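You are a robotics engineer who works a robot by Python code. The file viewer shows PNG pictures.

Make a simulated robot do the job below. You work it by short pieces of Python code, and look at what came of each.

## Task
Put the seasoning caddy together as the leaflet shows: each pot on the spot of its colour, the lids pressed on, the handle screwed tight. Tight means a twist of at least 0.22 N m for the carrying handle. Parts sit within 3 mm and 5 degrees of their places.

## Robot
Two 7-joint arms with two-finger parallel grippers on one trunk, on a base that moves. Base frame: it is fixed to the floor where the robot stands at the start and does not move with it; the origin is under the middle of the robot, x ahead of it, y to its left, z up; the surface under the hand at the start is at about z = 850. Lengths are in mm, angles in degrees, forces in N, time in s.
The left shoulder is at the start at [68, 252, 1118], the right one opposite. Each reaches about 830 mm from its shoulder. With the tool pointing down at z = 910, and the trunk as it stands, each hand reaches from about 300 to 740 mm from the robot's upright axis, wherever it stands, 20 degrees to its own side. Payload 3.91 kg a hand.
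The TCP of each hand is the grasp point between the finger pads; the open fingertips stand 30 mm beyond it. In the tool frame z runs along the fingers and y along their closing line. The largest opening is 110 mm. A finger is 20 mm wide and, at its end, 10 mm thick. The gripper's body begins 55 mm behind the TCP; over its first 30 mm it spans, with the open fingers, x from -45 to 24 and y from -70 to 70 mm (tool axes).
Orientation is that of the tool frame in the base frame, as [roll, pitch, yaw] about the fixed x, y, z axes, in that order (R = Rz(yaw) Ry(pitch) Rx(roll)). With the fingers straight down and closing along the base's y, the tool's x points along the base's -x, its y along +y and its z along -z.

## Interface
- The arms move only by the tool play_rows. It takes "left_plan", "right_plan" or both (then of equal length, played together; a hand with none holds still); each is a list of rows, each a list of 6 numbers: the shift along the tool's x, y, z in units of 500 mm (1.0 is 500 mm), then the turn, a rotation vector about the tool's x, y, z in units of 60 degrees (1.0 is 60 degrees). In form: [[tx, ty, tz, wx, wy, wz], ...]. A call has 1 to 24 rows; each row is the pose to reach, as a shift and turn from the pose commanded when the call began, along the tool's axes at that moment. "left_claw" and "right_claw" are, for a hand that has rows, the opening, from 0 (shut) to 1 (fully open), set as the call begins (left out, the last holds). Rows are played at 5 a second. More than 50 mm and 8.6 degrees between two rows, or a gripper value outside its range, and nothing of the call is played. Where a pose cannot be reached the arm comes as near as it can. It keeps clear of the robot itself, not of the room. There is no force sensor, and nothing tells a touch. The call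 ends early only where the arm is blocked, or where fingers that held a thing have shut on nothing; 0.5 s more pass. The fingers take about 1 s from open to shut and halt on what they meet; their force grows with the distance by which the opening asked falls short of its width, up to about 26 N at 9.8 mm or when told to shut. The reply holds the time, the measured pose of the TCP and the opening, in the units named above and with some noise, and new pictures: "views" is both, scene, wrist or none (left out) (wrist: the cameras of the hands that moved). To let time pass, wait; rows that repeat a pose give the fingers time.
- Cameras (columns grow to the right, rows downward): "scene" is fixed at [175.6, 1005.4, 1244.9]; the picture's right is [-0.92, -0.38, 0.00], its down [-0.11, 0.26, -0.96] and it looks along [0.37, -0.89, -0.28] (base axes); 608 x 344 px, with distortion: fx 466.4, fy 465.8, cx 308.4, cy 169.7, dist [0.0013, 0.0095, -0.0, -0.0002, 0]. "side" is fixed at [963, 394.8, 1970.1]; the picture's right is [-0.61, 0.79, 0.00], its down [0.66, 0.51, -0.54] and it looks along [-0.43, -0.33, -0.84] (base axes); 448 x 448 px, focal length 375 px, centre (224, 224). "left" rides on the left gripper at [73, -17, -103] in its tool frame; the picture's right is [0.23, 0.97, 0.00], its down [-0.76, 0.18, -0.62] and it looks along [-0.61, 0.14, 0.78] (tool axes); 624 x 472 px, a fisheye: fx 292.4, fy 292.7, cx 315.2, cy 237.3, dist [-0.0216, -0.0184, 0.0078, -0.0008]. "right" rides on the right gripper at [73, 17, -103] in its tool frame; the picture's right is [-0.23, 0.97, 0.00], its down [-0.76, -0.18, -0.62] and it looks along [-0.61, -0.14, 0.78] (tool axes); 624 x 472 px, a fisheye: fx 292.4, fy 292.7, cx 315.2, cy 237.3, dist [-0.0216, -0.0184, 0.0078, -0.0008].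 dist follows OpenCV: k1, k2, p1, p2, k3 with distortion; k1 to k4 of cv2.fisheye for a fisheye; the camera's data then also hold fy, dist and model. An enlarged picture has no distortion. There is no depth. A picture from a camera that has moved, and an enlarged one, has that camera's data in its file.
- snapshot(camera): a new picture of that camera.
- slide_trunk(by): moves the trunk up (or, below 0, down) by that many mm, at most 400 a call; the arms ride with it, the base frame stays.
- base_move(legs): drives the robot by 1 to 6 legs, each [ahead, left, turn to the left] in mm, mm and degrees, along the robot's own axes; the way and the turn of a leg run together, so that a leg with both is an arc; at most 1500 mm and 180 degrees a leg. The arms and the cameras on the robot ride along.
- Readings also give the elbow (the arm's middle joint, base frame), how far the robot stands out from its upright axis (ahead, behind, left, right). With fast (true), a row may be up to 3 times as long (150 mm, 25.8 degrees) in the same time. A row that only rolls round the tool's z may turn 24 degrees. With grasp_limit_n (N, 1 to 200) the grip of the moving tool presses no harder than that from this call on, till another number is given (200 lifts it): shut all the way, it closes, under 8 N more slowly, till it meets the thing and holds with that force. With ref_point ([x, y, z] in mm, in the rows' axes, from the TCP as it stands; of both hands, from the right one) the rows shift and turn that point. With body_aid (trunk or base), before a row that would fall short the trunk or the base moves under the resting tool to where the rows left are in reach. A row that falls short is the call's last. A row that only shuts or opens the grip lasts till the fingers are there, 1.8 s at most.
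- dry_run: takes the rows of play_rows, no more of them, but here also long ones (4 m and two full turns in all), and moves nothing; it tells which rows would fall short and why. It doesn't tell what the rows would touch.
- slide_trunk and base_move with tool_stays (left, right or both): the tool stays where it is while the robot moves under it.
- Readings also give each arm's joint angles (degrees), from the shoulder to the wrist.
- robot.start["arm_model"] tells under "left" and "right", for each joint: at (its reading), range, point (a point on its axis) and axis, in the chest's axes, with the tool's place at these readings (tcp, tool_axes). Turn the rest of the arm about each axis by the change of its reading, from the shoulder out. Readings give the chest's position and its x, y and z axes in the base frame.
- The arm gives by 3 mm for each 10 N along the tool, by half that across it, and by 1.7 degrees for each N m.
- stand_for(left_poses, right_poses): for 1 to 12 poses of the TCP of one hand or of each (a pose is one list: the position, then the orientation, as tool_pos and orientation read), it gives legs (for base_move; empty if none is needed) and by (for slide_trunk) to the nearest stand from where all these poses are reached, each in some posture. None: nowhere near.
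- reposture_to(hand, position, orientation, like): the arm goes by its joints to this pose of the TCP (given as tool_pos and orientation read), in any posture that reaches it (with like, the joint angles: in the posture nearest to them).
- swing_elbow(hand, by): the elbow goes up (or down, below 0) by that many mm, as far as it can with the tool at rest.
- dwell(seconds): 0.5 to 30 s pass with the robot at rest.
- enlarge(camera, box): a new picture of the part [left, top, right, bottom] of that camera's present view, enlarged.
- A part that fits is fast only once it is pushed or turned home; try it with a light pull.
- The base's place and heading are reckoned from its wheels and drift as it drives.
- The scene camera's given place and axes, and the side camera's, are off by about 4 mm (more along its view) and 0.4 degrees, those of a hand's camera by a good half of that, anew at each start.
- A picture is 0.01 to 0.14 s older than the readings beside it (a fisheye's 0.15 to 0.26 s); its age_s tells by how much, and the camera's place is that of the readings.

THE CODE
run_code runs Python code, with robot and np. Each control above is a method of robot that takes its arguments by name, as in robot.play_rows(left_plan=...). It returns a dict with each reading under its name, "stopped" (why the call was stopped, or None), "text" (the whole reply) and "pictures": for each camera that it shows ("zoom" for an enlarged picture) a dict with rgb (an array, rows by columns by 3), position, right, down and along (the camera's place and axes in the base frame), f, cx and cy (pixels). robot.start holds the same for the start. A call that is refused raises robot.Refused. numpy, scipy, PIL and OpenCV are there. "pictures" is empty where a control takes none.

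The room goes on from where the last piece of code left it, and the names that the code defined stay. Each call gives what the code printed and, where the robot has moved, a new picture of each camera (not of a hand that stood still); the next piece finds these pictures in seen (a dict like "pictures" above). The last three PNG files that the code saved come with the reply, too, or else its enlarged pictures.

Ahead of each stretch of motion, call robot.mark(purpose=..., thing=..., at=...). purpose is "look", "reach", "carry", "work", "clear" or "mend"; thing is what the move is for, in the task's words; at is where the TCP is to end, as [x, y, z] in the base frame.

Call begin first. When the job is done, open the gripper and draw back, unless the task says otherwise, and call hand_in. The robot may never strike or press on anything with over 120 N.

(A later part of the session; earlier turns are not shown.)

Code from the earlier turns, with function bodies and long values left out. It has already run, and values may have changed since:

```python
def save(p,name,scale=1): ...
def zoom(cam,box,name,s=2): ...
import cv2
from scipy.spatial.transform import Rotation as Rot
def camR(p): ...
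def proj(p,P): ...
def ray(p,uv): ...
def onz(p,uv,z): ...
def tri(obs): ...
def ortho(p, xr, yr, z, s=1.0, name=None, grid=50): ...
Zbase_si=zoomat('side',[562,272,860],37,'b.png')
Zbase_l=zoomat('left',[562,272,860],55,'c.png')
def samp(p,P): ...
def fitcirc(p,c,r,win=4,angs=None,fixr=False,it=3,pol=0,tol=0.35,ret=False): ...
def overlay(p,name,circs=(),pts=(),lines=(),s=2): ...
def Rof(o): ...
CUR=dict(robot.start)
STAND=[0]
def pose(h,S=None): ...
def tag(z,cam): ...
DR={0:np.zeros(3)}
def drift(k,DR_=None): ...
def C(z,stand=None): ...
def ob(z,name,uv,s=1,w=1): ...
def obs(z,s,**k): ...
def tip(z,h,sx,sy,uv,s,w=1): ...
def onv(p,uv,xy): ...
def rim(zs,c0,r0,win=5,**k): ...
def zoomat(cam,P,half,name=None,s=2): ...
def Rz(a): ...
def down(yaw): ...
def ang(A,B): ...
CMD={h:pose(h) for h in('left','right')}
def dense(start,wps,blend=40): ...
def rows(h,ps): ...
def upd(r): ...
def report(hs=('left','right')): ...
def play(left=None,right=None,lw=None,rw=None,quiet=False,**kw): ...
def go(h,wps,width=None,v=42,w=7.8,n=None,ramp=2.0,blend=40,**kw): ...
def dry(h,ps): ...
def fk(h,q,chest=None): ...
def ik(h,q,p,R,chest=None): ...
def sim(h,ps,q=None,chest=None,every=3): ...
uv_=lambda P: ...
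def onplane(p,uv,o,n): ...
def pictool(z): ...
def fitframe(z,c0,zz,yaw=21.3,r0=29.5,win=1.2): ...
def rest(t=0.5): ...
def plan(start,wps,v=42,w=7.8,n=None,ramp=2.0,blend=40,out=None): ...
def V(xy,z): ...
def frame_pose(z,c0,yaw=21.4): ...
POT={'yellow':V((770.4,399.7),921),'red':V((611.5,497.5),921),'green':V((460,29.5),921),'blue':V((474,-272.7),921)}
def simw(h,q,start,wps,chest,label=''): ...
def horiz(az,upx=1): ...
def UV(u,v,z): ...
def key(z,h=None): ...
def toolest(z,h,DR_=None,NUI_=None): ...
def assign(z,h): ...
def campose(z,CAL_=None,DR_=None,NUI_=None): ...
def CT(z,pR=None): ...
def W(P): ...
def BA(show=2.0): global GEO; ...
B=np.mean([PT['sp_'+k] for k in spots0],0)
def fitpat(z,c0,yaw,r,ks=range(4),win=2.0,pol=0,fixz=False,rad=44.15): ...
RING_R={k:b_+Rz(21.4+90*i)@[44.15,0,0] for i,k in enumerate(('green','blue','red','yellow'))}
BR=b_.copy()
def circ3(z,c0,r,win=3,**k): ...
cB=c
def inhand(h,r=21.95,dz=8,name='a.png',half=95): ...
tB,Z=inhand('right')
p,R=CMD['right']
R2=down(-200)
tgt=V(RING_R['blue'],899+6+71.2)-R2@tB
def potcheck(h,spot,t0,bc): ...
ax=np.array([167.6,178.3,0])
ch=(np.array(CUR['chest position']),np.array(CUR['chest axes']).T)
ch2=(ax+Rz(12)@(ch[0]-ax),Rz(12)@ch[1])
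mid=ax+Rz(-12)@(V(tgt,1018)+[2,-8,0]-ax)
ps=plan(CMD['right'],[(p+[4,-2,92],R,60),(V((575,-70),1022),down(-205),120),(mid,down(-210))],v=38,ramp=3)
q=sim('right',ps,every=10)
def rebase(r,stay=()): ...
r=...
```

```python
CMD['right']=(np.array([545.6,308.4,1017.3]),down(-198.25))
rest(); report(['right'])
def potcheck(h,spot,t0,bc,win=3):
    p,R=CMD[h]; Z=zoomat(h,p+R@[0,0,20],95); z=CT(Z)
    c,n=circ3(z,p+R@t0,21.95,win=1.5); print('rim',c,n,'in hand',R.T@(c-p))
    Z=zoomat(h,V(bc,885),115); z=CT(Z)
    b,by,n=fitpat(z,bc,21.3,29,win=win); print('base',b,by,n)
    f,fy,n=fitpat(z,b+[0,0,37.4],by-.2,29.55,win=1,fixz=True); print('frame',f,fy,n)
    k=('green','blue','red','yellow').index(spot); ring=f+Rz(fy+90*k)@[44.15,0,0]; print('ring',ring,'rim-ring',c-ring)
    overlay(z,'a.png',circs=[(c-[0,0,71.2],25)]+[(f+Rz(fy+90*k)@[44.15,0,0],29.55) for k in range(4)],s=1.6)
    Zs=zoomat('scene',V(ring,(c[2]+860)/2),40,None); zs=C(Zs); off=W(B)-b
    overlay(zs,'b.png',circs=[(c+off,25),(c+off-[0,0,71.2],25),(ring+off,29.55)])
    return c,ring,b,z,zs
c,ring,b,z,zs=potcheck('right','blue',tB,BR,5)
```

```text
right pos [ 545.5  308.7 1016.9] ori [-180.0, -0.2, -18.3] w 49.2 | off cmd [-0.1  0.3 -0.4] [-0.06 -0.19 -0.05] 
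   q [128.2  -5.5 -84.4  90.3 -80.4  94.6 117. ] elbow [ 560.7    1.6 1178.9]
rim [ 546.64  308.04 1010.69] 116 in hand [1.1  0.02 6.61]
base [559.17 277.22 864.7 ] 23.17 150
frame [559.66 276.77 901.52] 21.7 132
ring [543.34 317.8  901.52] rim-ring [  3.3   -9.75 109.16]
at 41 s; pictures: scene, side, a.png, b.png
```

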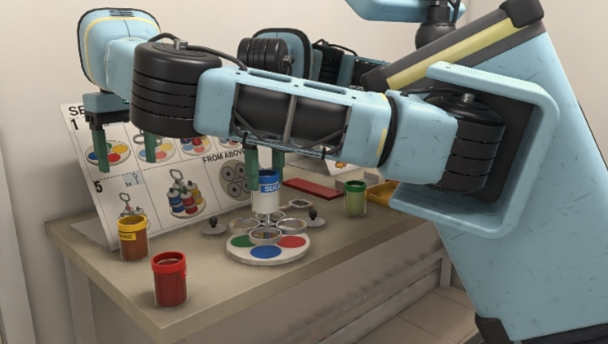

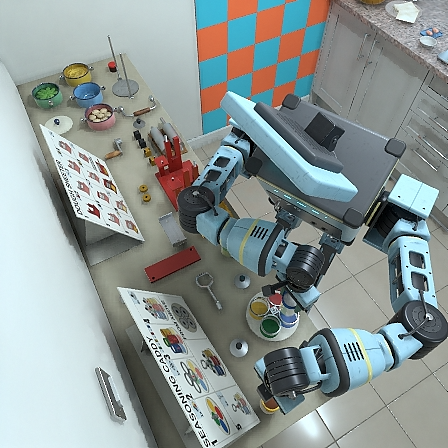

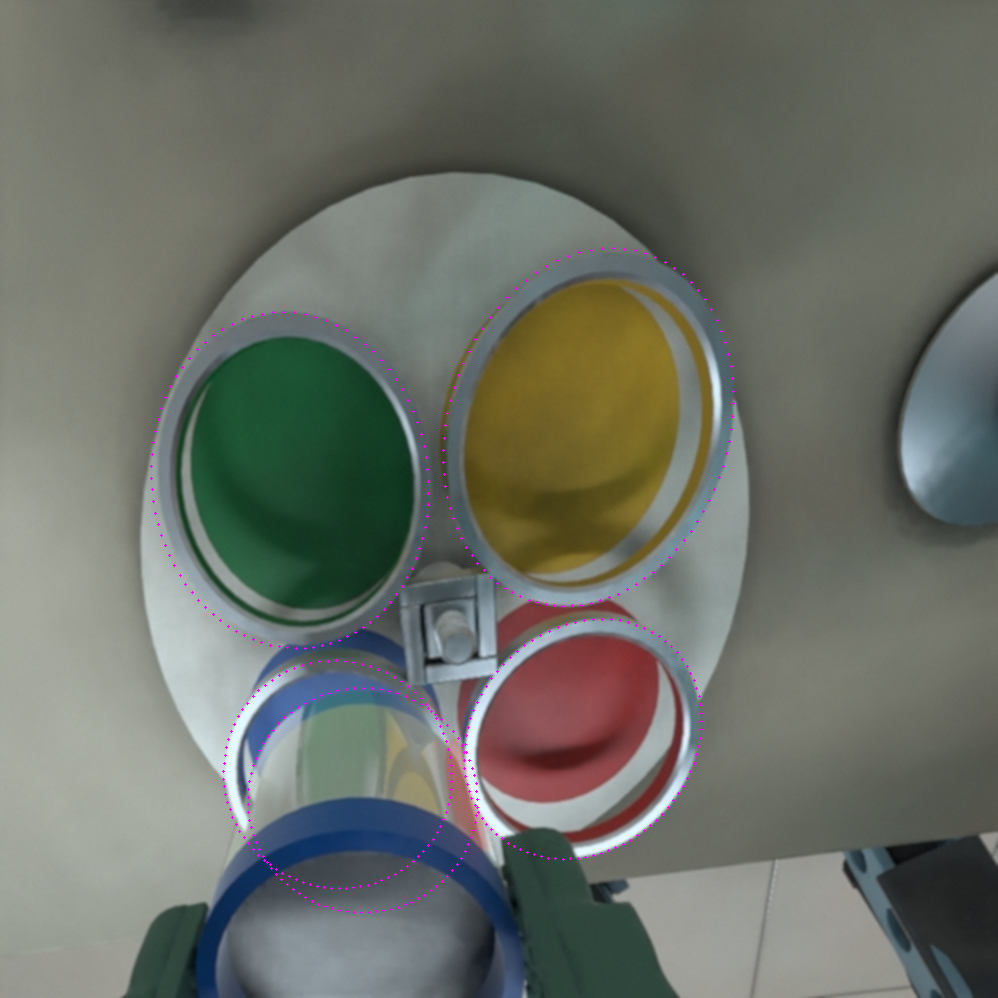

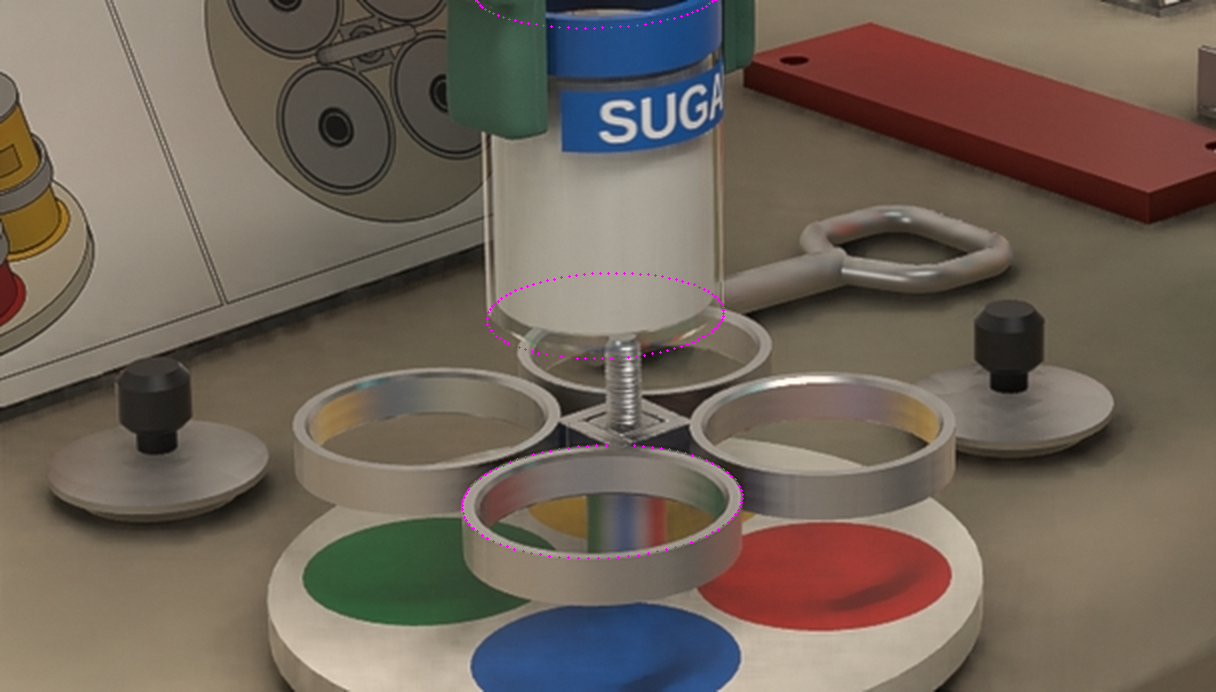

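```python
from scipy.optimize import minimize
from scipy.ndimage import map_coordinates
print(fitcirc(C(Zbase_si,0),B-[0,0,.5],81,win=3),fitcirc(C(Zbase_l,0),B-[0,0,.5],81,win=2))
def circpts(c,r,step=4,angs=None):
    a=np.radians(np.arange(0,360,step) if angs is None else np.asarray(angs,float)); return np.asarray(c,float)+r*np.c_[np.cos(a),np.sin(a),0*a],np.c_[-np.sin(a),np.cos(a),0*a]
def model(*cs): return np.vstack([c[0] for c in cs]),np.vstack([c[1] for c in cs])
def grads(z,sg):
    raw=z.get('raw',z); k='_g%s'%sg
    if k not in raw:
        im=cv2.GaussianBlur(np.asarray(z['rgb']).astype('f4'),(0,0),sg); raw[k]=(cv2.Sobel(im,cv2.CV_32F,1,0)*sg/8,cv2.Sobel(im,cv2.CV_32F,0,1)*sg/8)
    return raw[k]
def escore(z,P,T,sg):
    gx,gy=grads(z,sg); U=proj(z,np.vstack([P,P+T*.2])); uv=U[:len(P)]; t=U[len(P):]-uv; t/=np.linalg.norm(t,axis=1)[:,None]+1e-9
    mx=(uv[:,0]-.5).astype('f4')[None];my=(uv[:,1]-.5).astype('f4')[None]
    g=np.linalg.norm(cv2.remap(gx,mx,my,cv2.INTER_LINEAR)[0]*t[:,1:2]-cv2.remap(gy,mx,my,cv2.INTER_LINEAR)[0]*t[:,0:1],axis=1)
    return np.log1p(g/2).mean()
def fitm(zs,mod,c0,yaw0=0.,free=(0,1,2,3),rng=2.5,starts=14):
    zs=zs if isinstance(zs,list) else [zs]; q0=np.r_[c0,yaw0].astype(float); free=list(free); g=np.random.default_rng(1)
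    def f(x,sg):
        q=q0.copy(); q[free]+=x; R=Rz(q[3]); return -sum(escore(z,mod[0]@R.T+q[:3],mod[1]@R.T,sg) for z in zs)
    def opt(x,sg,st): return minimize(f,x,args=(sg,),method='Nelder-Mead',options=dict(initial_simplex=np.vstack([x,x+st*np.eye(len(x))]),xatol=.02,fatol=1e-4))
    out=[opt(opt(g.uniform(-rng,rng,len(free))*np.array([1,1,1,.4])[free]*(i>0),2.0,.8).x,1.0,.3) for i in range(starts)]
    out.sort(key=lambda s:s.fun); q=q0.copy(); q[free]+=out[0].x
    return q[:3],round(float(q[3]),2),np.round([-s.fun for s in out[:4]],3).tolist()
RPL=80.15
def caddy(ks=range(4),spots=True,pots=(),lids=()):
    cs=[circpts([0,0,-.5],RPL,2)]
    for k in ks:
        o=Rz(90*k)@[44.15,0,0]; cs.append(circpts(o+[0,0,37.4],29.55))
        if spots: cs.append(circpts(o,29,8))
    for k in pots:
        o=Rz(90*k)@[44.15,0,0]; cs+= [circpts(o+[0,0,71],25),circpts(o+[0,0,71],21.95)]
    return model(*cs)
RPL=fitcirc(C(Zbase_l,0),B-[0,0,.5],81,win=2)[1]
b,by,sc=fitm(z,caddy(),BR+[0,0,1],21.3); print(b,by,sc)
ring=b+Rz(by+90)@[44.15,0,37.4]; print('rim-ring',c-ring)
overlay(z,'a.png',circs=[(c-[0,0,71.2],25),(b-[0,0,.5],RPL)]+[(b+Rz(by+90*k)@[44.15,0,37.4],29.55) for k in range(4)],s=1.6)
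bs,bys,sc=fitm(zs,caddy(),W(B),21.1,free=(0,1,3),rng=1); print('scene',bs,bys,sc)
```

```text
(array([559.17, 272.04, 862.48]), np.float64(80.06), 119) (array([559.45, 272.09, 862.48]), np.float64(80.0), 116)
[559.4  276.06 862.58] 21.4 [1.888, 1.888, 1.888, 1.888]
rim-ring [  3.35  -9.12 110.71]
scene [560.51 278.18 862.98] 21.03 [2.247, 2.247, 2.247, 2.247]
at 41 s; pictures: a.png
```

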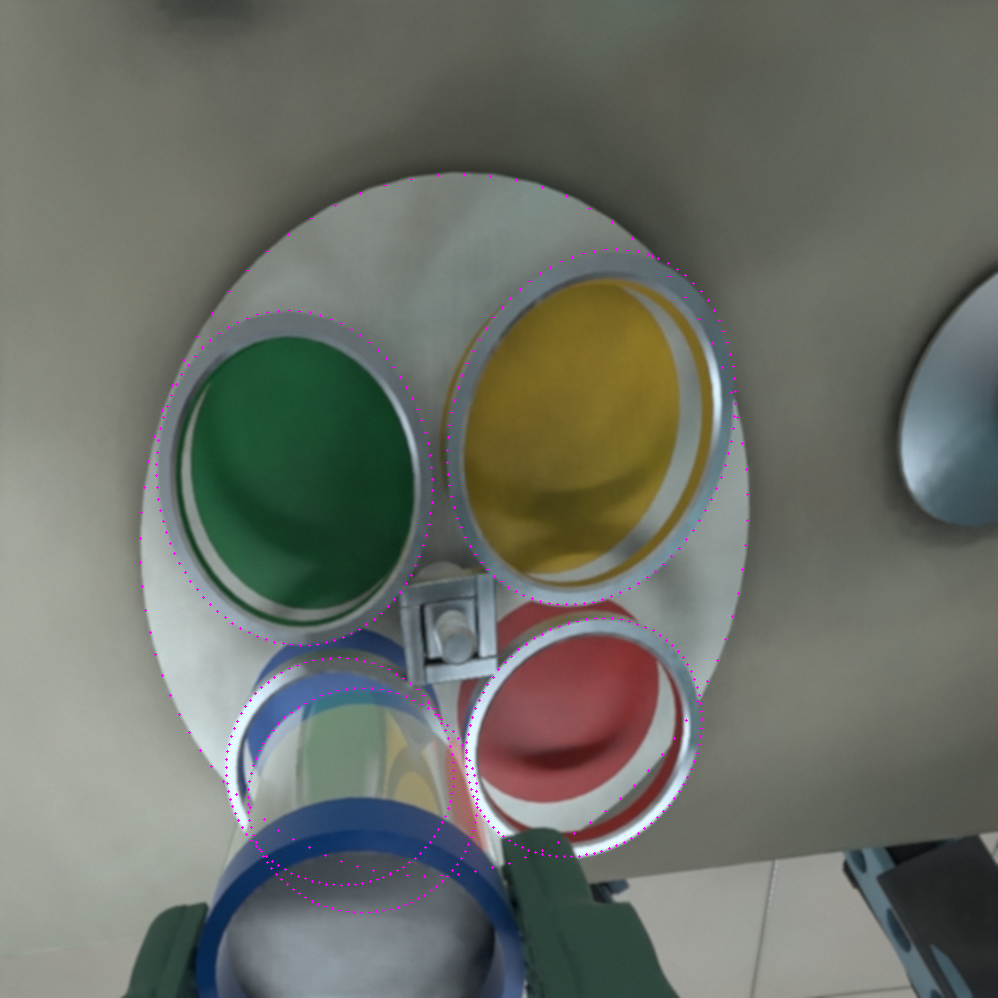

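```python
FO=np.array([-.3,.6,0]); BR=b.copy()
def lower(h,dxy,gap,depth):
    "gap: free height above the entry; depth: further travel"
    p,R=CMD[h]; q=p+V(dxy,0); zs_=[]
    tot=gap+depth; zz=0; ps=[]
    while zz<tot-1e-6:
        v=min(4+0.9*zz,16,4.5+0.55*abs(zz+3-gap) ,1.5+0.55*(tot-zz)); zz=min(tot,zz+v)
        s=min(1,zz/max(gap-6,1e-3)) if gap>9 else 1; s=1-(1-s)**2
        ps.append((p+V(dxy,0)*s-[0,0,zz],R))
    return ps
d=ring+FO-c; ps=lower('right',d,-d[2]-71.2,37.4+.6); print(np.array([x[0]-CMD['right'][0] for x in ps]).round(1).tolist())
play(right=ps); rest()
def seat(h,t0,bc,k,pots=()):
    p,R=CMD[h]; Z=zoomat(h,p+R@[0,0,20],95); c,n=circ3(CT(Z),p+R@t0,21.95,win=2); print('rim',c,n,'in hand',R.T@(c-p))
    Z=zoomat(h,V(bc,890),135,'a.png',1.4); b,by,sc=fitm(CT(Z),caddy(pots=pots),bc,21.3,starts=6); print('base',b,by,sc,'rim - spot',c-b-Rz(by+90*k)@[44.15,0,0])
    Zs=zoomat('scene',V(W(B),900),40,'b.png'); print('scene',fitm(C(Zs),caddy(),W(B),21.1,free=(0,1,3),rng=1,starts=4))
    return c,b
c,b=seat('right',tB,BR,1)
```

```text
[[-0.8, 2.2, -4.0], [-2.1, 5.6, -11.6], [-3.5, 9.2, -26.0], [-3.7, 9.7, -36.3], [-3.7, 9.7, -40.9], [-3.7, 9.7, -47.8], [-3.7, 9.7, -58.6], [-3.7, 9.7, -70.5], [-3.7, 9.7, -75.8], [-3.7, 9.7, -77.5]]
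t 42.7 chest [215.0, 180.9, 1128.5]
right pos [543.3 319.  941.4] ori [-180.0, -0.2, -18.3] w 49.2 | off cmd [1.35 0.88 1.61] [-0.06 -0.19 -0.05] 
   q [121.7  -7.  -91.1  90.9 -86.9  88.5 118.1] elbow [ 562.7   11.7 1136.5]
rim [543.01 317.74 933.23] 118 in hand [1.12 0.04 6.56]
base [559.37 276.44 861.32] 21.17 [1.764, 1.764, 1.764, 1.764] rim - spot [-0.42  0.13 71.92]
scene (array([560.63, 277.87, 862.98]), 21.12, [1.815, 1.815, 1.814, 1.814])
at 43 s; pictures: scene, right, side, a.png, b.png
```

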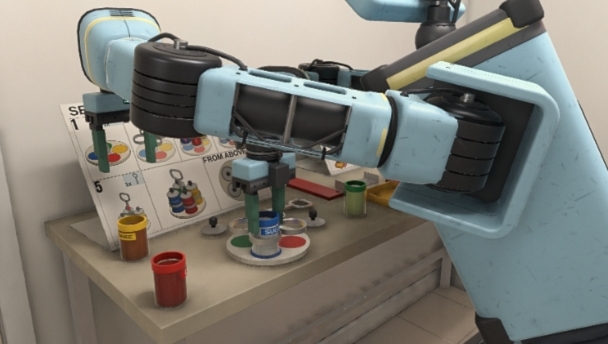

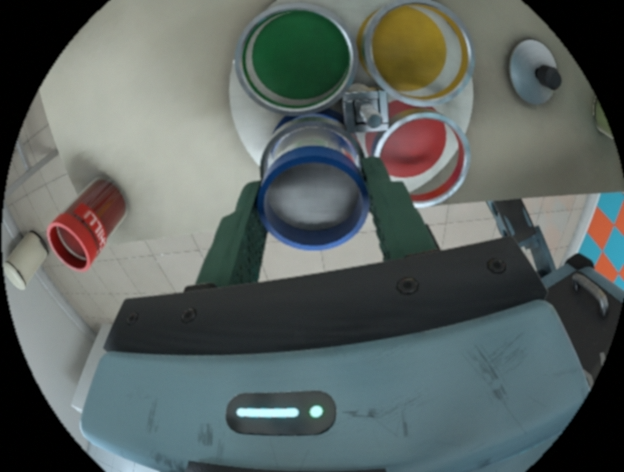

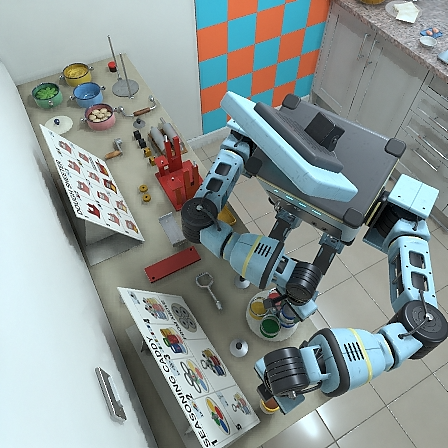

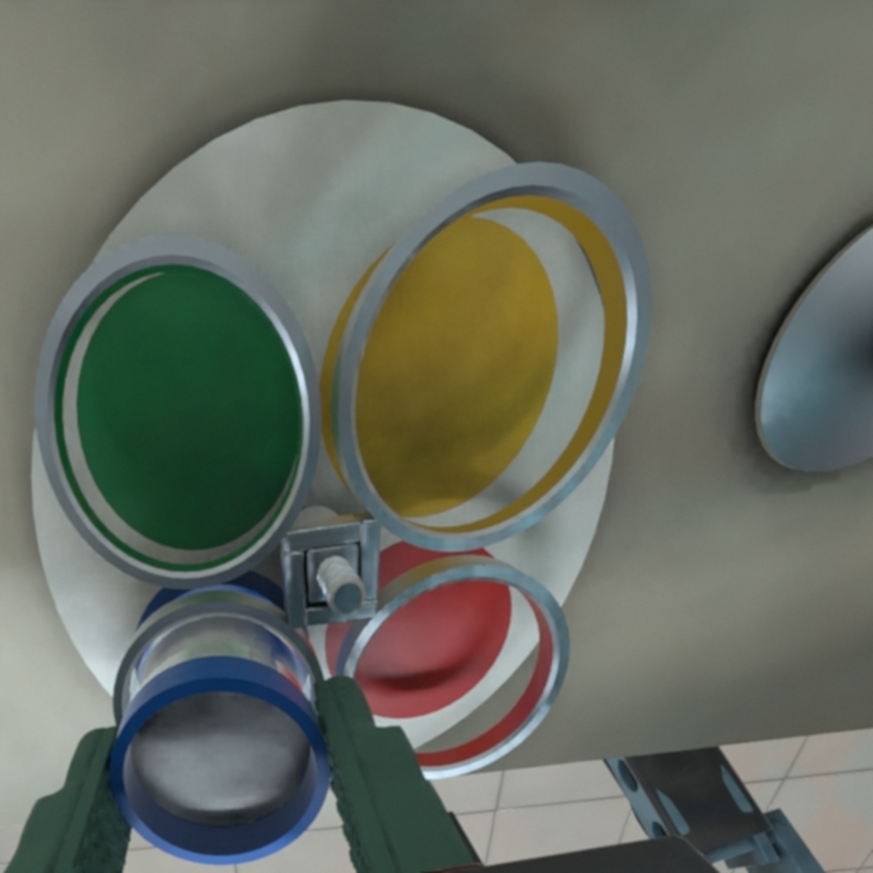

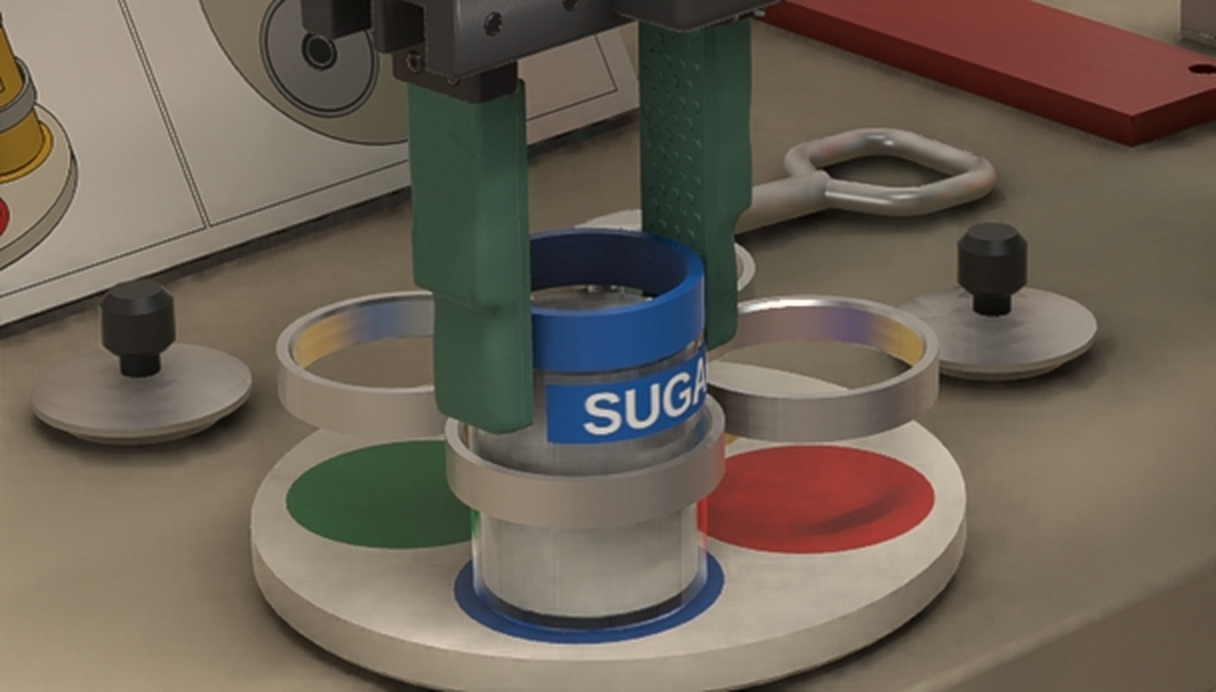

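```python
BR=b.copy(); print(BR-W(B))
def Ry(a): return Rot.from_euler('y',a,degrees=True).as_matrix()
p,R=CMD['right']; PG=W(POT['green'])+[-1,-1,0]
for tilt in(0,8,14):
    RG=down(-158.8)@Ry(-tilt); gp=PG-[0,0,11]-RG@[0,0,18]
    print(tilt,RG[:,2],gp)
    ps=plan(CMD['right'],[(p+[0,0,55],R,30),(gp+[0,0,48],RG)]); sim('right',ps+[(gp,RG)],every=50); dry('right',ps+[(gp,RG)])
```

```text
[-1.53 -1.16 -1.66]
0 [ 0.  0. -1.] [461.11  33.9  928.  ]
9 [462.  37. 976.] q [108.  40. -68. 144. -82. 105.  85.] err 5.0 elbow [ 519. -253. 1083.]
10 [461.  34. 976.] q [ 98.  36. -58. 144. -83. 115.  86.] err 7.1 elbow [ 518. -237. 1035.]
11 [461.  34. 928.] q [ 89.  37. -61. 144. -95. 115.  81.] err 10.8 elbow [ 499. -241.  992.]
right hand would fall short: row 10, 11, 12 (row 10: joint 4 at its end (1 is at the shoulder); short by 8.0 mm and 1.0 degrees; the last pose is in reach with the trunk moved by 50.0 mm; with body_aid the robot looks for a place from which the rows are in reach)
8 [-0.13 -0.05 -0.99] [463.45  34.8  927.82]
11 [463.  35. 928.] q [114.  42. -86. 141. -84.  95.  80.] err 0.0 elbow [ 514. -263. 1099.]
every row is in reach
14 [-0.23 -0.09 -0.97] [465.17  35.47 927.47]
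11 [465.  35. 927.] q [112.  41. -85. 137. -79.  97.  78.] err 0.0 elbow [ 518. -256. 1092.]
every row is in reach
at 43 s; pictures: scene, side
```

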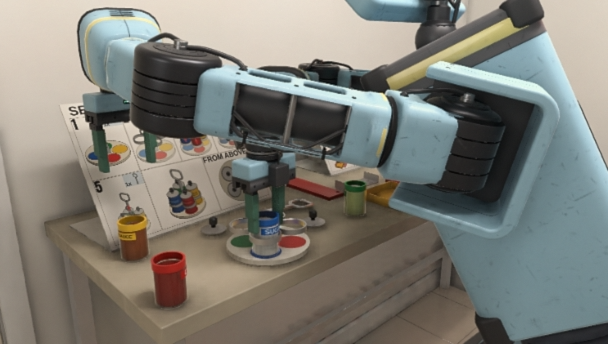

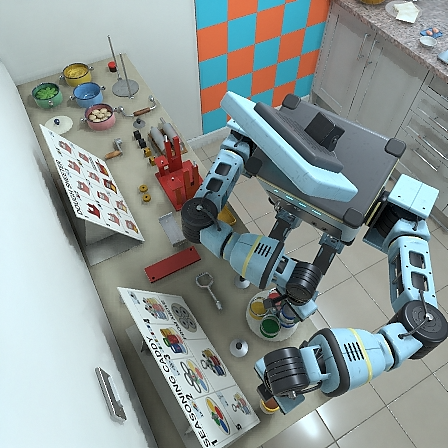

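```python
robot.mark(purpose='clear',thing='blue pot',at=list(map(float,p)))
play(right=[CMD['right']],rw=72,quiet=True)
robot.mark(purpose='reach',thing='green pot',at=list(map(float,PG+[0,0,7])))
go('right',[(p+[0,0,60],R,30),(V((500,60),1000),down(-158.8))])
r=robot.slide_trunk(by=70,tool_stays='both'); upd(r); print(r['text']); report()
```

```text
rows 10
t 46.5 chest [215.0, 181.0, 1129.0]
right pos [ 500.1   61.9 1000.3] ori [179.8, -0.2, 21.0] w 72.3 | off cmd [0.1 1.9 0.3] [-0.11 -0.26 -0.2 ] 
   q [123.   38.3 -79.5 135.7 -78.   96.7  79.2] elbow [ 526.7 -244.2 1149. ]
clock: 48.3
left_tool_pos: [773.2, 397.7, 1049.4]
left_orientation: [-179.8, -0.1, 160.2]
left_width: 76.0
left_joint angles: [116.4, 25.1, -94.0, 64.1, 96.0, -91.3, 17.1]
left_elbow: [508.3, 560.5, 1230.4]
right_tool_pos: [500.3, 61.2, 998.3]
right_orientation: [179.8, -0.2, 20.9]
right_width: 72.3
right_joint angles: [109.1, 39.0, -90.7, 133.3, -91.5, 89.6, 75.3]
right_elbow: [500.0, -247.8, 1193.2]
trunk travel left (down, up): [-453.0, 61.0]
robot x, y, heading: [161.1, 181.6, 1.8]
stands out: [668.0, 280.0, 436.0, 500.0]
chest position: [192.2, 181.0, 1203.8]
chest axes: [[0.9389, 0.0323, -0.3426], [-0.0344, 0.9994, 0.0], [0.3424, 0.0118, 0.9395]]
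left pos [ 773.2  397.7 1049.4] ori [-179.8, -0.1, 160.2] w 76.0 | off cmd [ 2.15 -2.44 -0.6 ] [-0.15  0.16 -0.08] 
   q [116.4  25.1 -94.   64.1  96.  -91.3  17.1] elbow [ 508.3  560.5 1230.4]
right pos [500.3  61.2 998.3] ori [179.8, -0.2, 20.9] w 72.3 | off cmd [ 0.3  1.2 -1.7] [-0.11 -0.26 -0.3 ] 
   q [109.1  39.  -90.7 133.3 -91.5  89.6  75.3] elbow [ 500.  -247.8 1193.2]
at 48 s; pictures: scene, right, side
```

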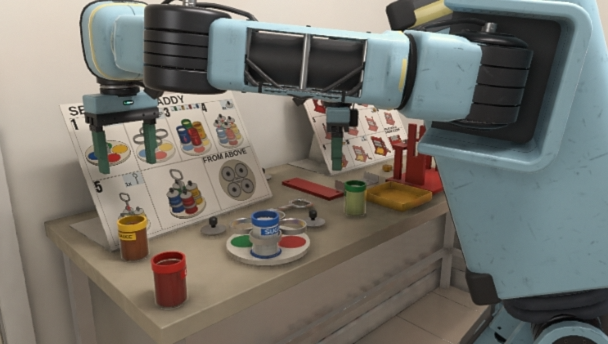

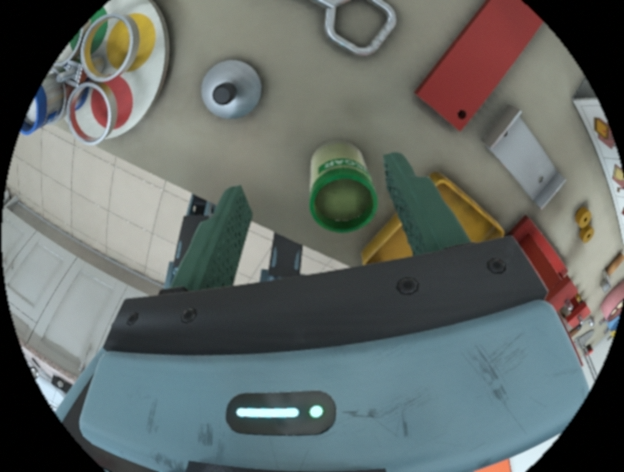

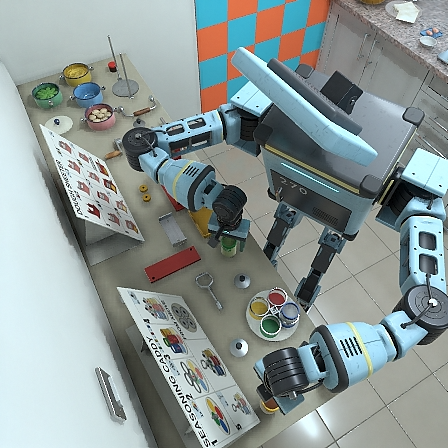

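```python
CMD['left']=(np.array([772.6,398,1049.7]),down(-19.8)); CMD['right']=(np.array([500.1,61,999.5]),down(-159))
Zk=zoomat('left',W(POT['yellow']),70); z=CT(Zk); c,n=circ3(z,W(POT['yellow']),21.95,win=2.5); c2,n2=circ3(z,c,25,win=1); print(c,n,c2,n2)
assert n>90 and np.linalg.norm(c-c2)<1.5 and abs(c[2]-921.3)<3
c=(c+c2)/2
robot.mark(purpose='reach',thing='yellow pot',at=list(map(float,c+[0,0,7])))
go('left',[(c+[0,0,55],CMD['left'][1],25),(c+[0,0,7],CMD['left'][1])],v=32)
play(left=[CMD['left']],lw=0)
tY,Z=inhand('left',dz=7)
```

```text
[770.97 406.95 922.93] 120 [770.79 406.93 923.47] 113
rows 7
t 49.9 chest [192.3, 181.0, 1203.4]
left pos [771.5 406.  929.9] ori [-179.9, 0.0, 160.3] w 76.0 | off cmd [ 0.62 -0.94 -0.3 ] [-0.09  0.03  0.1 ] 
   q [106.2  25.7 -97.2  63.7  91.  -80.4  16.4] elbow [ 509.   558.6 1172.5]
t 50.9 chest [192.2, 181.0, 1203.4]
left pos [771.4 405.8 929.7] ori [-180.0, 0.0, 160.3] w 49.6 | off cmd [ 0.52 -1.14 -0.5 ] [-0.   0.   0.1] 
   q [106.2  25.7 -97.2  63.7  90.9 -80.4  16.5] elbow [ 509.   558.6 1172.5]
in hand [0.29 0.17 8.65] 116
at 51 s; pictures: scene, left, side, a.png
```

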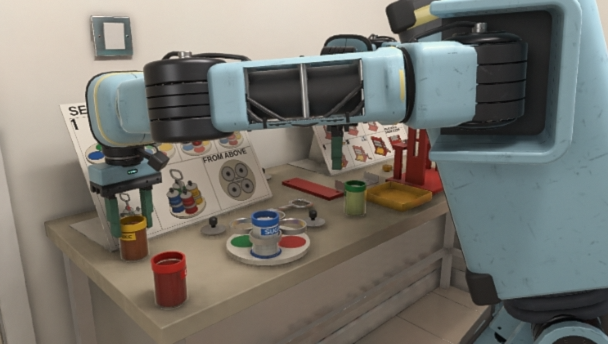

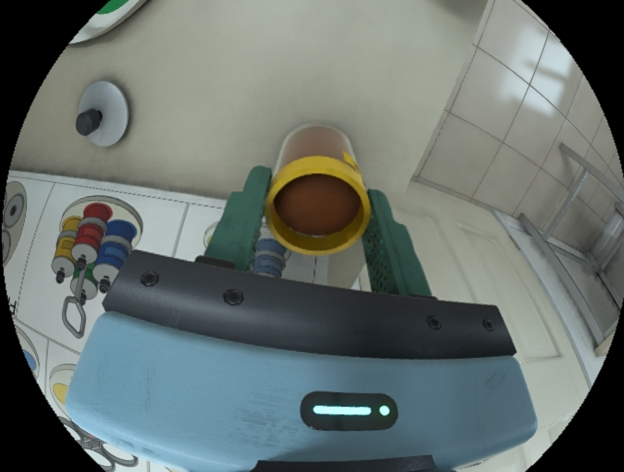

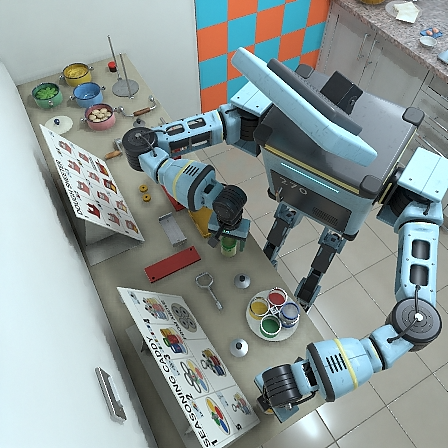

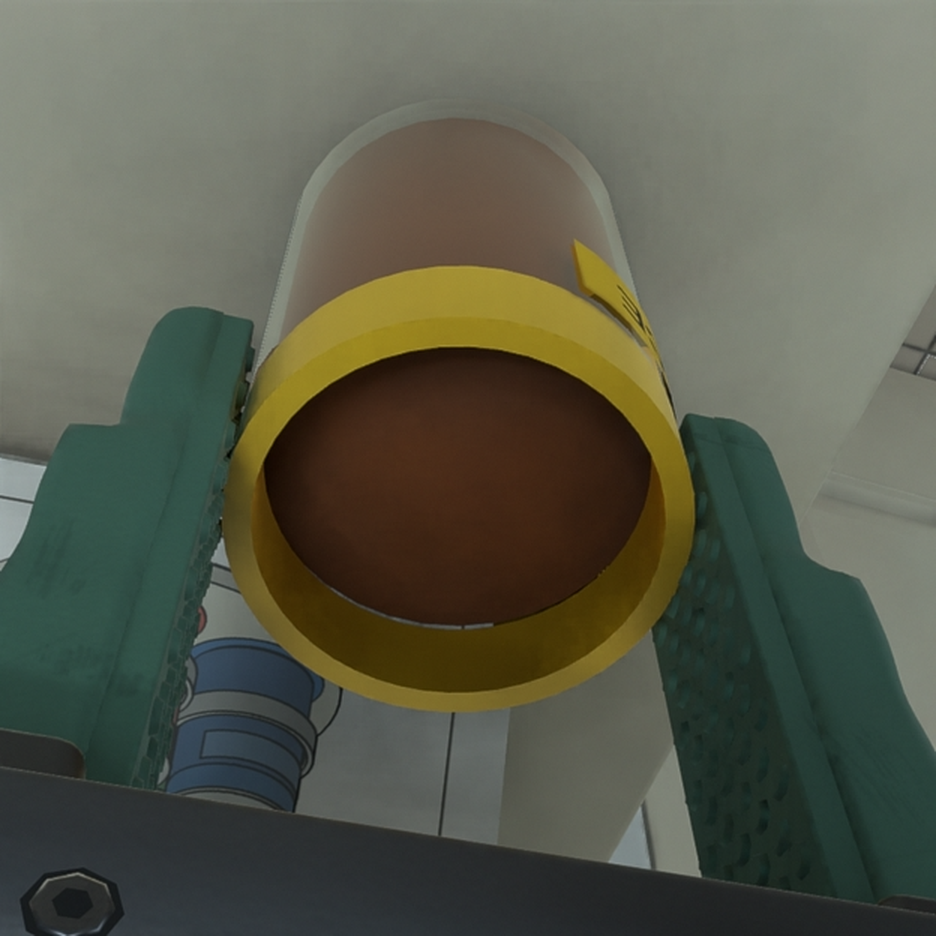

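```python
KS={'green':0,'blue':1,'red':2,'yellow':3}
def ringof(b,k,yaw=21.25): return b+Rz(yaw+90*k)@[44.15,0,37.4]
def potcheck(h,spot,t0,bc,pots=()):
    p,R=CMD[h]; Z=zoomat(h,p+R@[0,0,20],95); c,n=circ3(CT(Z),p+R@t0,21.95,win=1.5); print('rim',c,n,'in hand',R.T@(c-p))
    Z=zoomat(h,V(bc,890),130); z=CT(Z); b,by,sc=fitm(z,caddy(pots=pots),bc,21.3,starts=10); print('base',b,by,sc)
    fr=model(*[circpts(Rz(90*k)@[44.15,0,0],29.55) for k in range(4)]); f,fy,sc=fitm(z,fr,b+[0,0,37.4],by,free=(0,1,3),rng=.6,starts=4); print('frame-base',f-b,fy,sc)
    ring=f+Rz(fy+90*KS[spot])@[44.15,0,0]; print('ring',ring,'rim-ring',c-ring)
    overlay(z,'a.png',circs=[(c-[0,0,71.5],24.8),(b-[0,0,.5],RPL)]+[(f+Rz(fy+90*k)@[44.15,0,0],29.55) for k in range(4)],s=1.6)
    zs=C(zoomat('scene',V(ring,(c[2]+860)/2),44)); bs,bys,sc=fitm(zs,caddy(),W(B),21.1,free=(0,1,3),rng=1,starts=3); print('scene base',bs,bys); off=bs-b
    overlay(zs,'b.png',circs=[(c+off,25),(c+off-[0,0,71.5],24.8),(ring+off,29.55)])
    return c,ring,b
p,R=CMD['left']; BL=W(B)+[-1,0,0]; tgt=ringof(BL,3)+[0,0,71.5+7]-R@tY
ps=plan(CMD['left'],[(p+[-3,-3,66],R,45),(V((650,262),1000),R,60),(V(tgt,998),R,8),(tgt,R)],v=30,ramp=3.5); dry('left',ps+[(tgt-[0,0,45],R)])
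robot.mark(purpose='carry',thing='yellow pot to the yellow spot',at=list(map(float,tgt-[0,0,44])))
play(left=ps); rest()
c,ring,b=potcheck('left','yellow',tY,BL,pots=(1,))
```

```text
every row is in reach
t 54.4 chest [192.1, 181.0, 1203.9]
left pos [575.6 234.9 986.9] ori [-179.9, -0.1, 160.3] w 49.6 | off cmd [-0.51 -1.29 -0.63] [-0.06  0.13  0.1 ] 
   q [112.6  21.3 -96.2 108.2  90.8 -84.1  65.1] elbow [ 517.1  536.1 1208.3]
rim [575.89 236.43 978.86] 120 in hand [0.28 0.15 8.67]
base [560.53 279.5  862.63] 21.19 [1.909, 1.909, 1.909, 1.909]
frame-base [-0.12 -0.02 37.4 ] 21.04 [1.85, 1.85, 1.849, 1.849]
ring [576.26 238.27 900.03] rim-ring [-0.37 -1.84 78.82]
scene base [560.57 277.93 862.98] 20.89
at 55 s; pictures: scene, left, side, a.png, b.png
```

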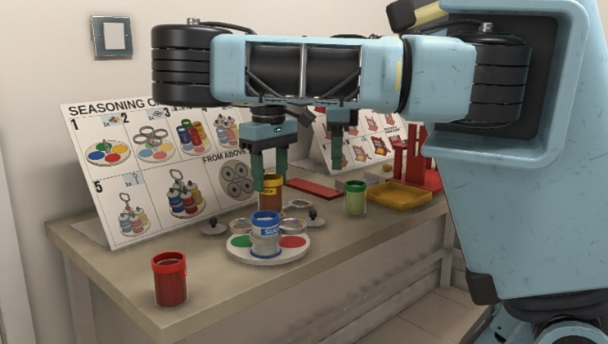

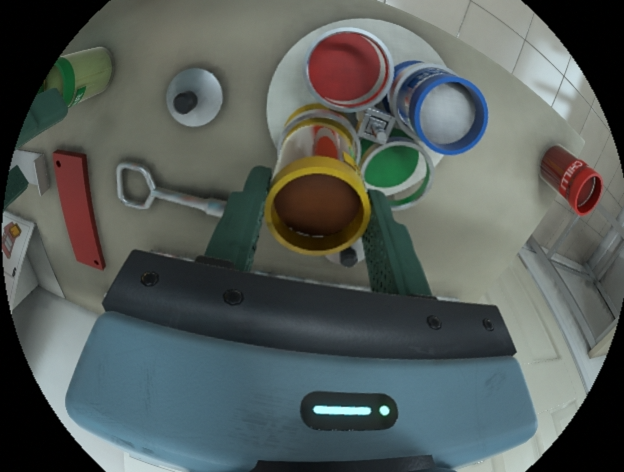

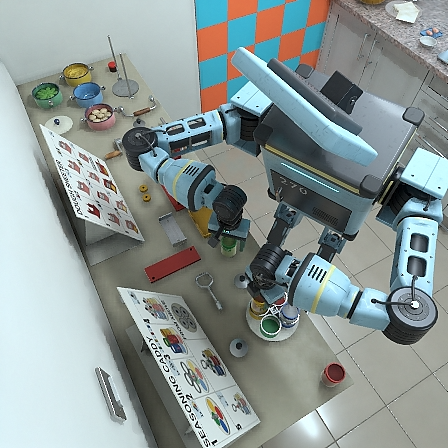

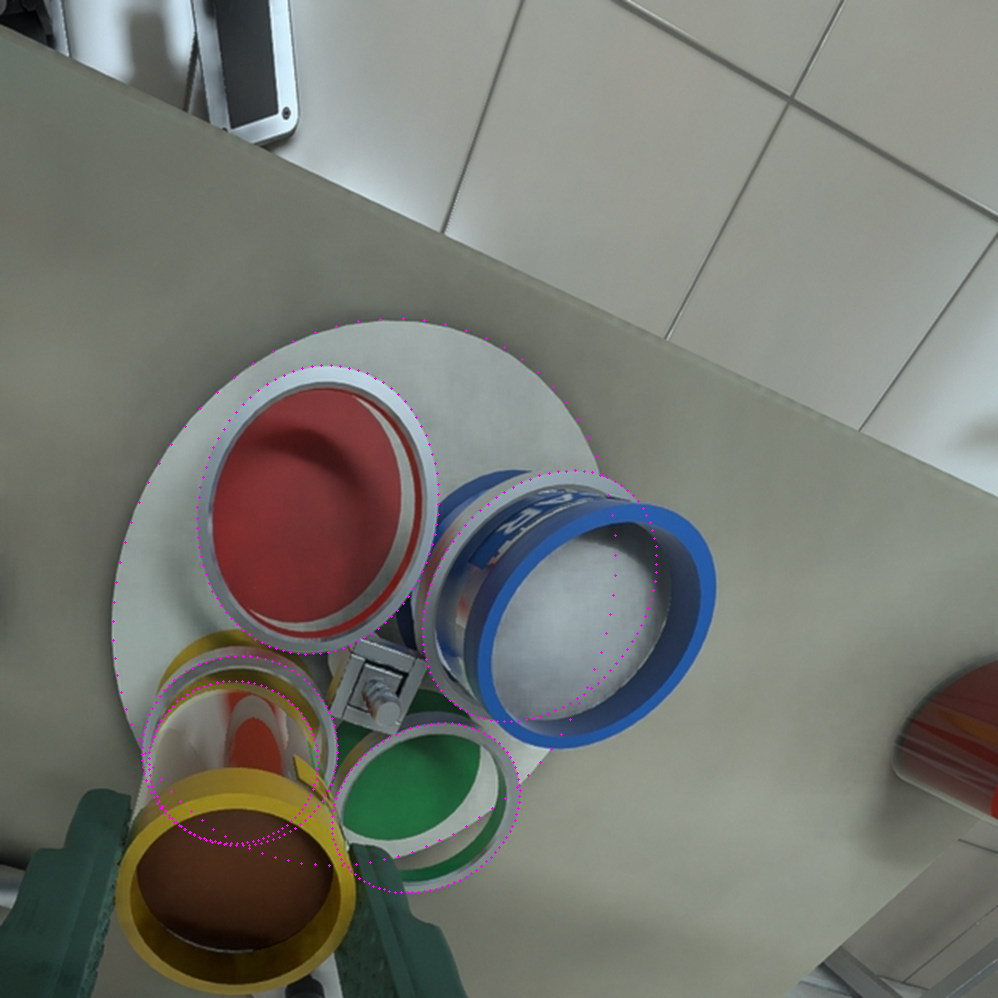

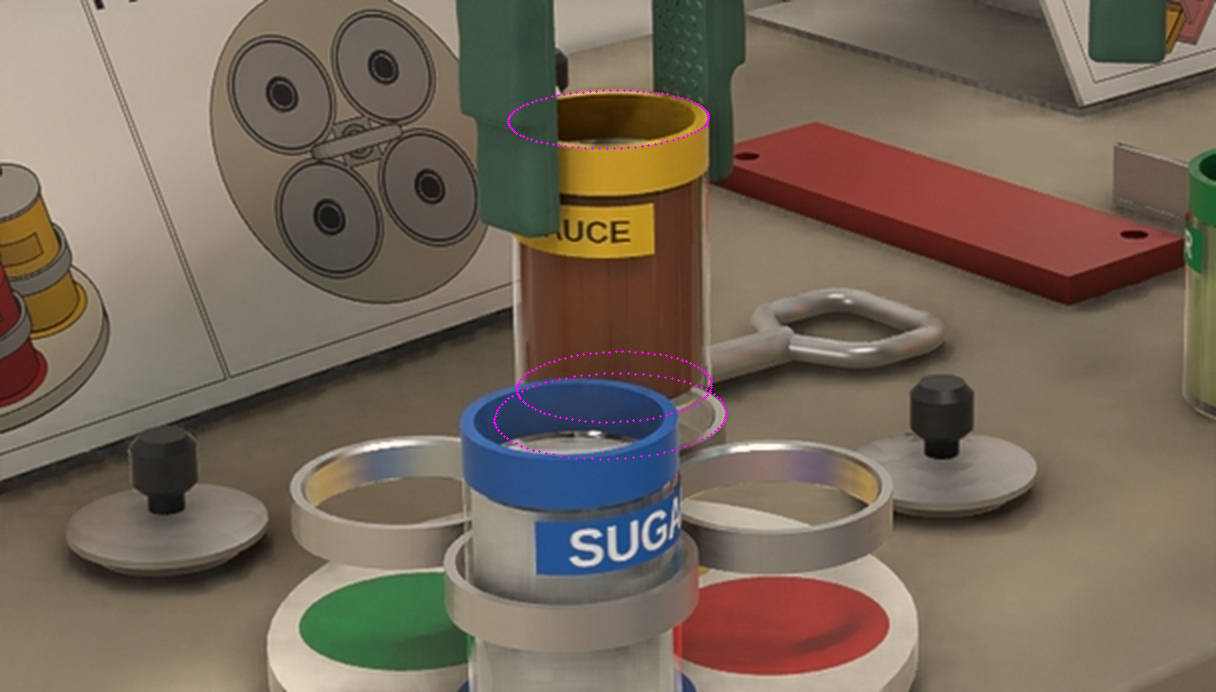

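```python
BL=b.copy(); d=ring-c; ps=lower('left',d,-d[2]-71.5,37.4+.8)
play(left=ps); rest()
c,b=seat('left',tY,BL,3,pots=(1,))
```

```text
t 56.5 chest [192.1, 181.0, 1203.9]
left pos [578.  236.6 943.4] ori [-179.9, 0.0, 160.3] w 49.6 | off cmd [ 1.52 -1.43  1.4 ] [-0.09  0.03  0.1 ] 
   q [108.3  21.1 -99.  107.3  85.7 -81.2  64.9] elbow [ 520.   535.6 1183.6]
rim [576.26 238.27 933.34] 119 in hand [0.28 0.16 8.66]
base [559.99 279.14 861.55] 21.29 [1.758, 1.758, 1.758, 1.758] rim - spot [ 0.25  0.27 71.79]
scene (array([560.74, 277.57, 862.98]), 20.93, [1.93, 1.93, 1.93, 1.93])
at 57 s; pictures: scene, left, side, a.png, b.png
```

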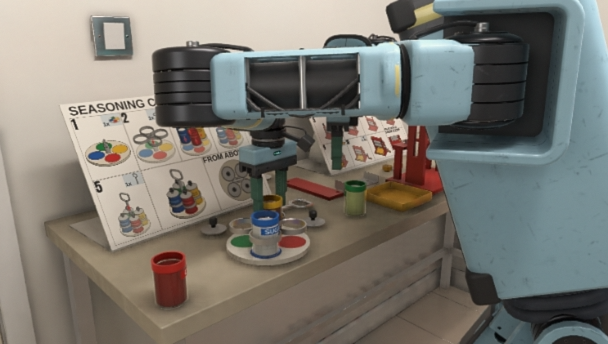

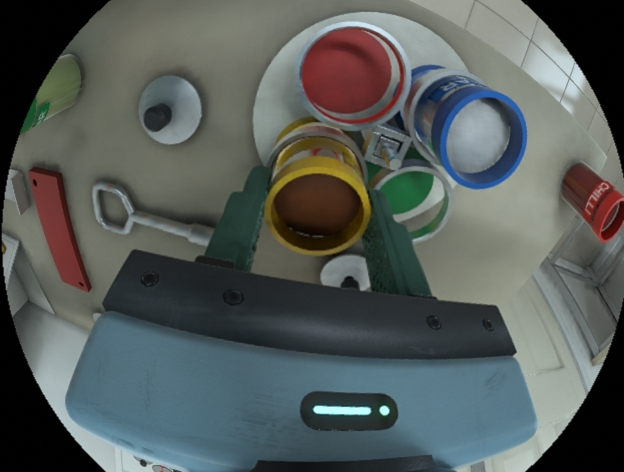

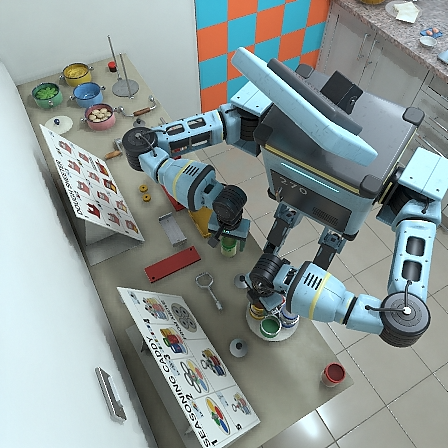

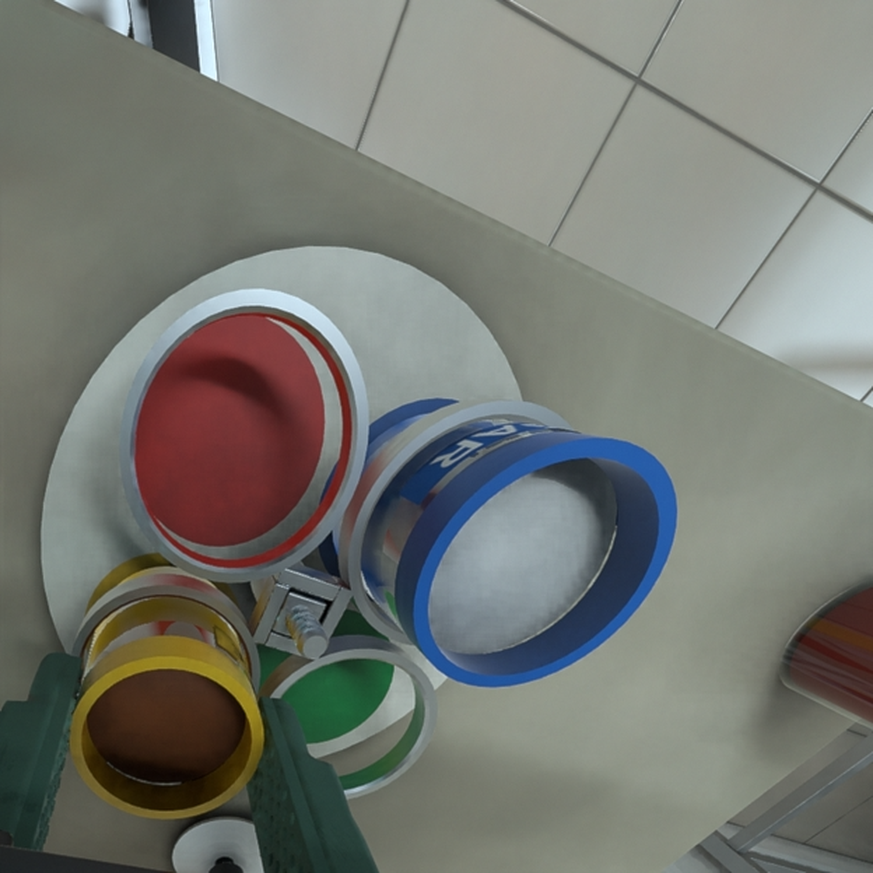

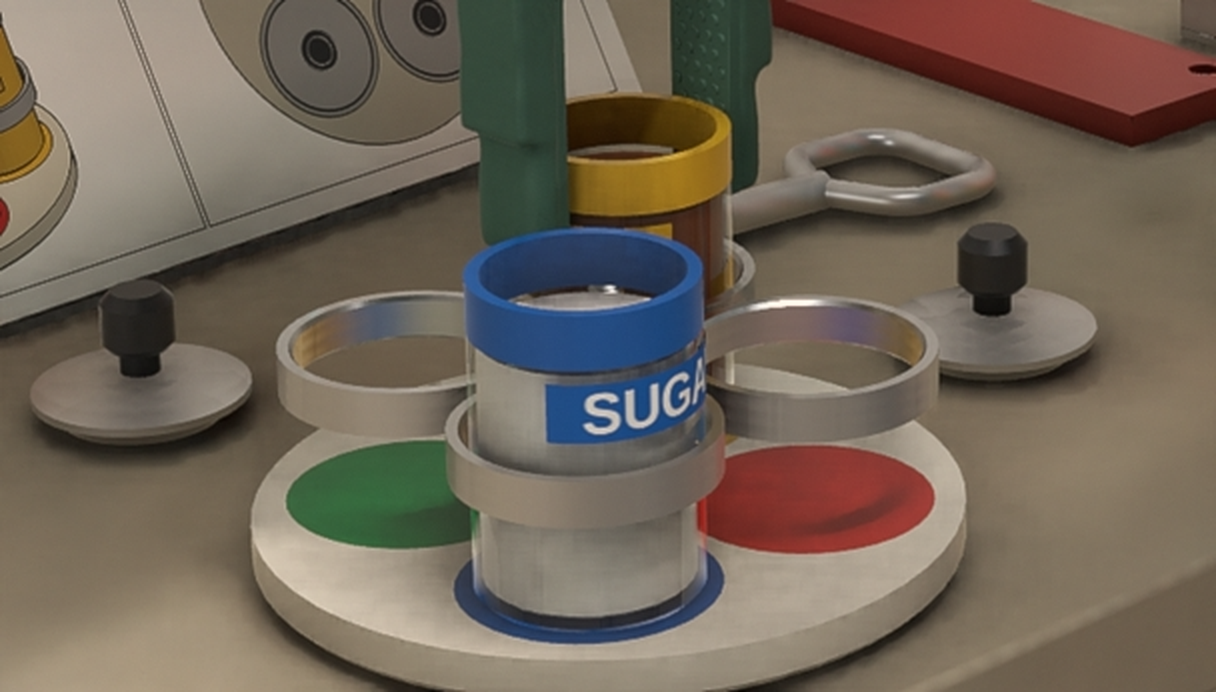

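```python
def findpot(h,P):
    z=CT(zoomat(h,P,70)); c,n=circ3(z,P,21.95,win=2.5); c2,n2=circ3(z,c,25,win=1); print(c,n,c2,n2)
    assert n>80 and np.linalg.norm(c-c2)<2 and abs(c[2]-921.3)<3.5; return (c+c2)/2
cG=findpot('right',PG); BL=b.copy()
p,R=CMD['left']; PR=W(POT['red'])+[-.5,1.2,0]
pl=plan(CMD['left'],[(p+[0,0,58],R,30),(V(PR+[0,-25,0],1000),down(18),25),(V(PR,972),down(21.2))]); dry('left',pl+[(PR+[0,0,7],down(21.2))])
pr=plan(CMD['right'],[(cG+[0,0,52],down(-158.8),18),(cG+[0,0,7.5],down(-158.8))],v=28); dry('right',pr); sim('right',pr,every=20)
robot.mark(purpose='clear',thing='yellow pot',at=list(map(float,p)))
play(left=[CMD['left']],lw=72,quiet=True)
robot.mark(purpose='reach',thing='red pot',at=list(map(float,PR+[0,0,7])))
r=play(left=pl); assert not r['stopped']
robot.mark(purpose='reach',thing='green pot',at=list(map(float,cG+[0,0,7.5])))
r=play(right=pr); assert not r['stopped'] and np.linalg.norm(pose('right')[0]-CMD['right'][0])<4.5
play(right=[CMD['right']],rw=0)
tG,Z=inhand('right',dz=7.5)
```

```text
[461.39  34.16 921.81] 118 [461.17  34.06 921.45] 120
every row is in reach
every row is in reach
5 [461.  34. 929.] q [ 101.   44.  -99.  140. -106.   86.   78.] err 0.0 elbow [ 482. -272. 1151.]
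t 60.3 chest [192.1, 181.0, 1203.9]
left pos [611.7 503.1 974.1] ori [180.0, -0.4, -158.7] w 72.5 | off cmd [-0.45 -1.31  2.1 ] [-0.14  0.37  0.1 ] 
   q [112.6  59.3 -99.1 109.5  89.3 -83.2  69.4] elbow [ 388.1  710.7 1202.9]
t 61.8 chest [191.9, 181.0, 1204.0]
right pos [461.9  33.5 929.7] ori [179.9, -0.4, 21.6] w 72.3 | off cmd [ 0.62 -0.61  0.57] [ 0.05 -0.41  0.4 ] 
   q [ 100.    44.2  -97.8  140.4 -106.3   86.3   77.7] elbow [ 480.  -271.8 1148.5]
t 62.9 chest [192.0, 181.1, 1203.9]
right pos [462.   33.6 929.8] ori [179.8, -0.4, 21.6] w 49.4 | off cmd [ 0.72 -0.51  0.67] [-0.04 -0.45  0.4 ] 
   q [ 100.    44.2  -97.8  140.4 -106.3   86.3   77.7] elbow [ 481.3 -271.4 1147.1]
in hand [0.11 0.06 7.37] 117
at 63 s; pictures: scene, right, left, side, a.png
```

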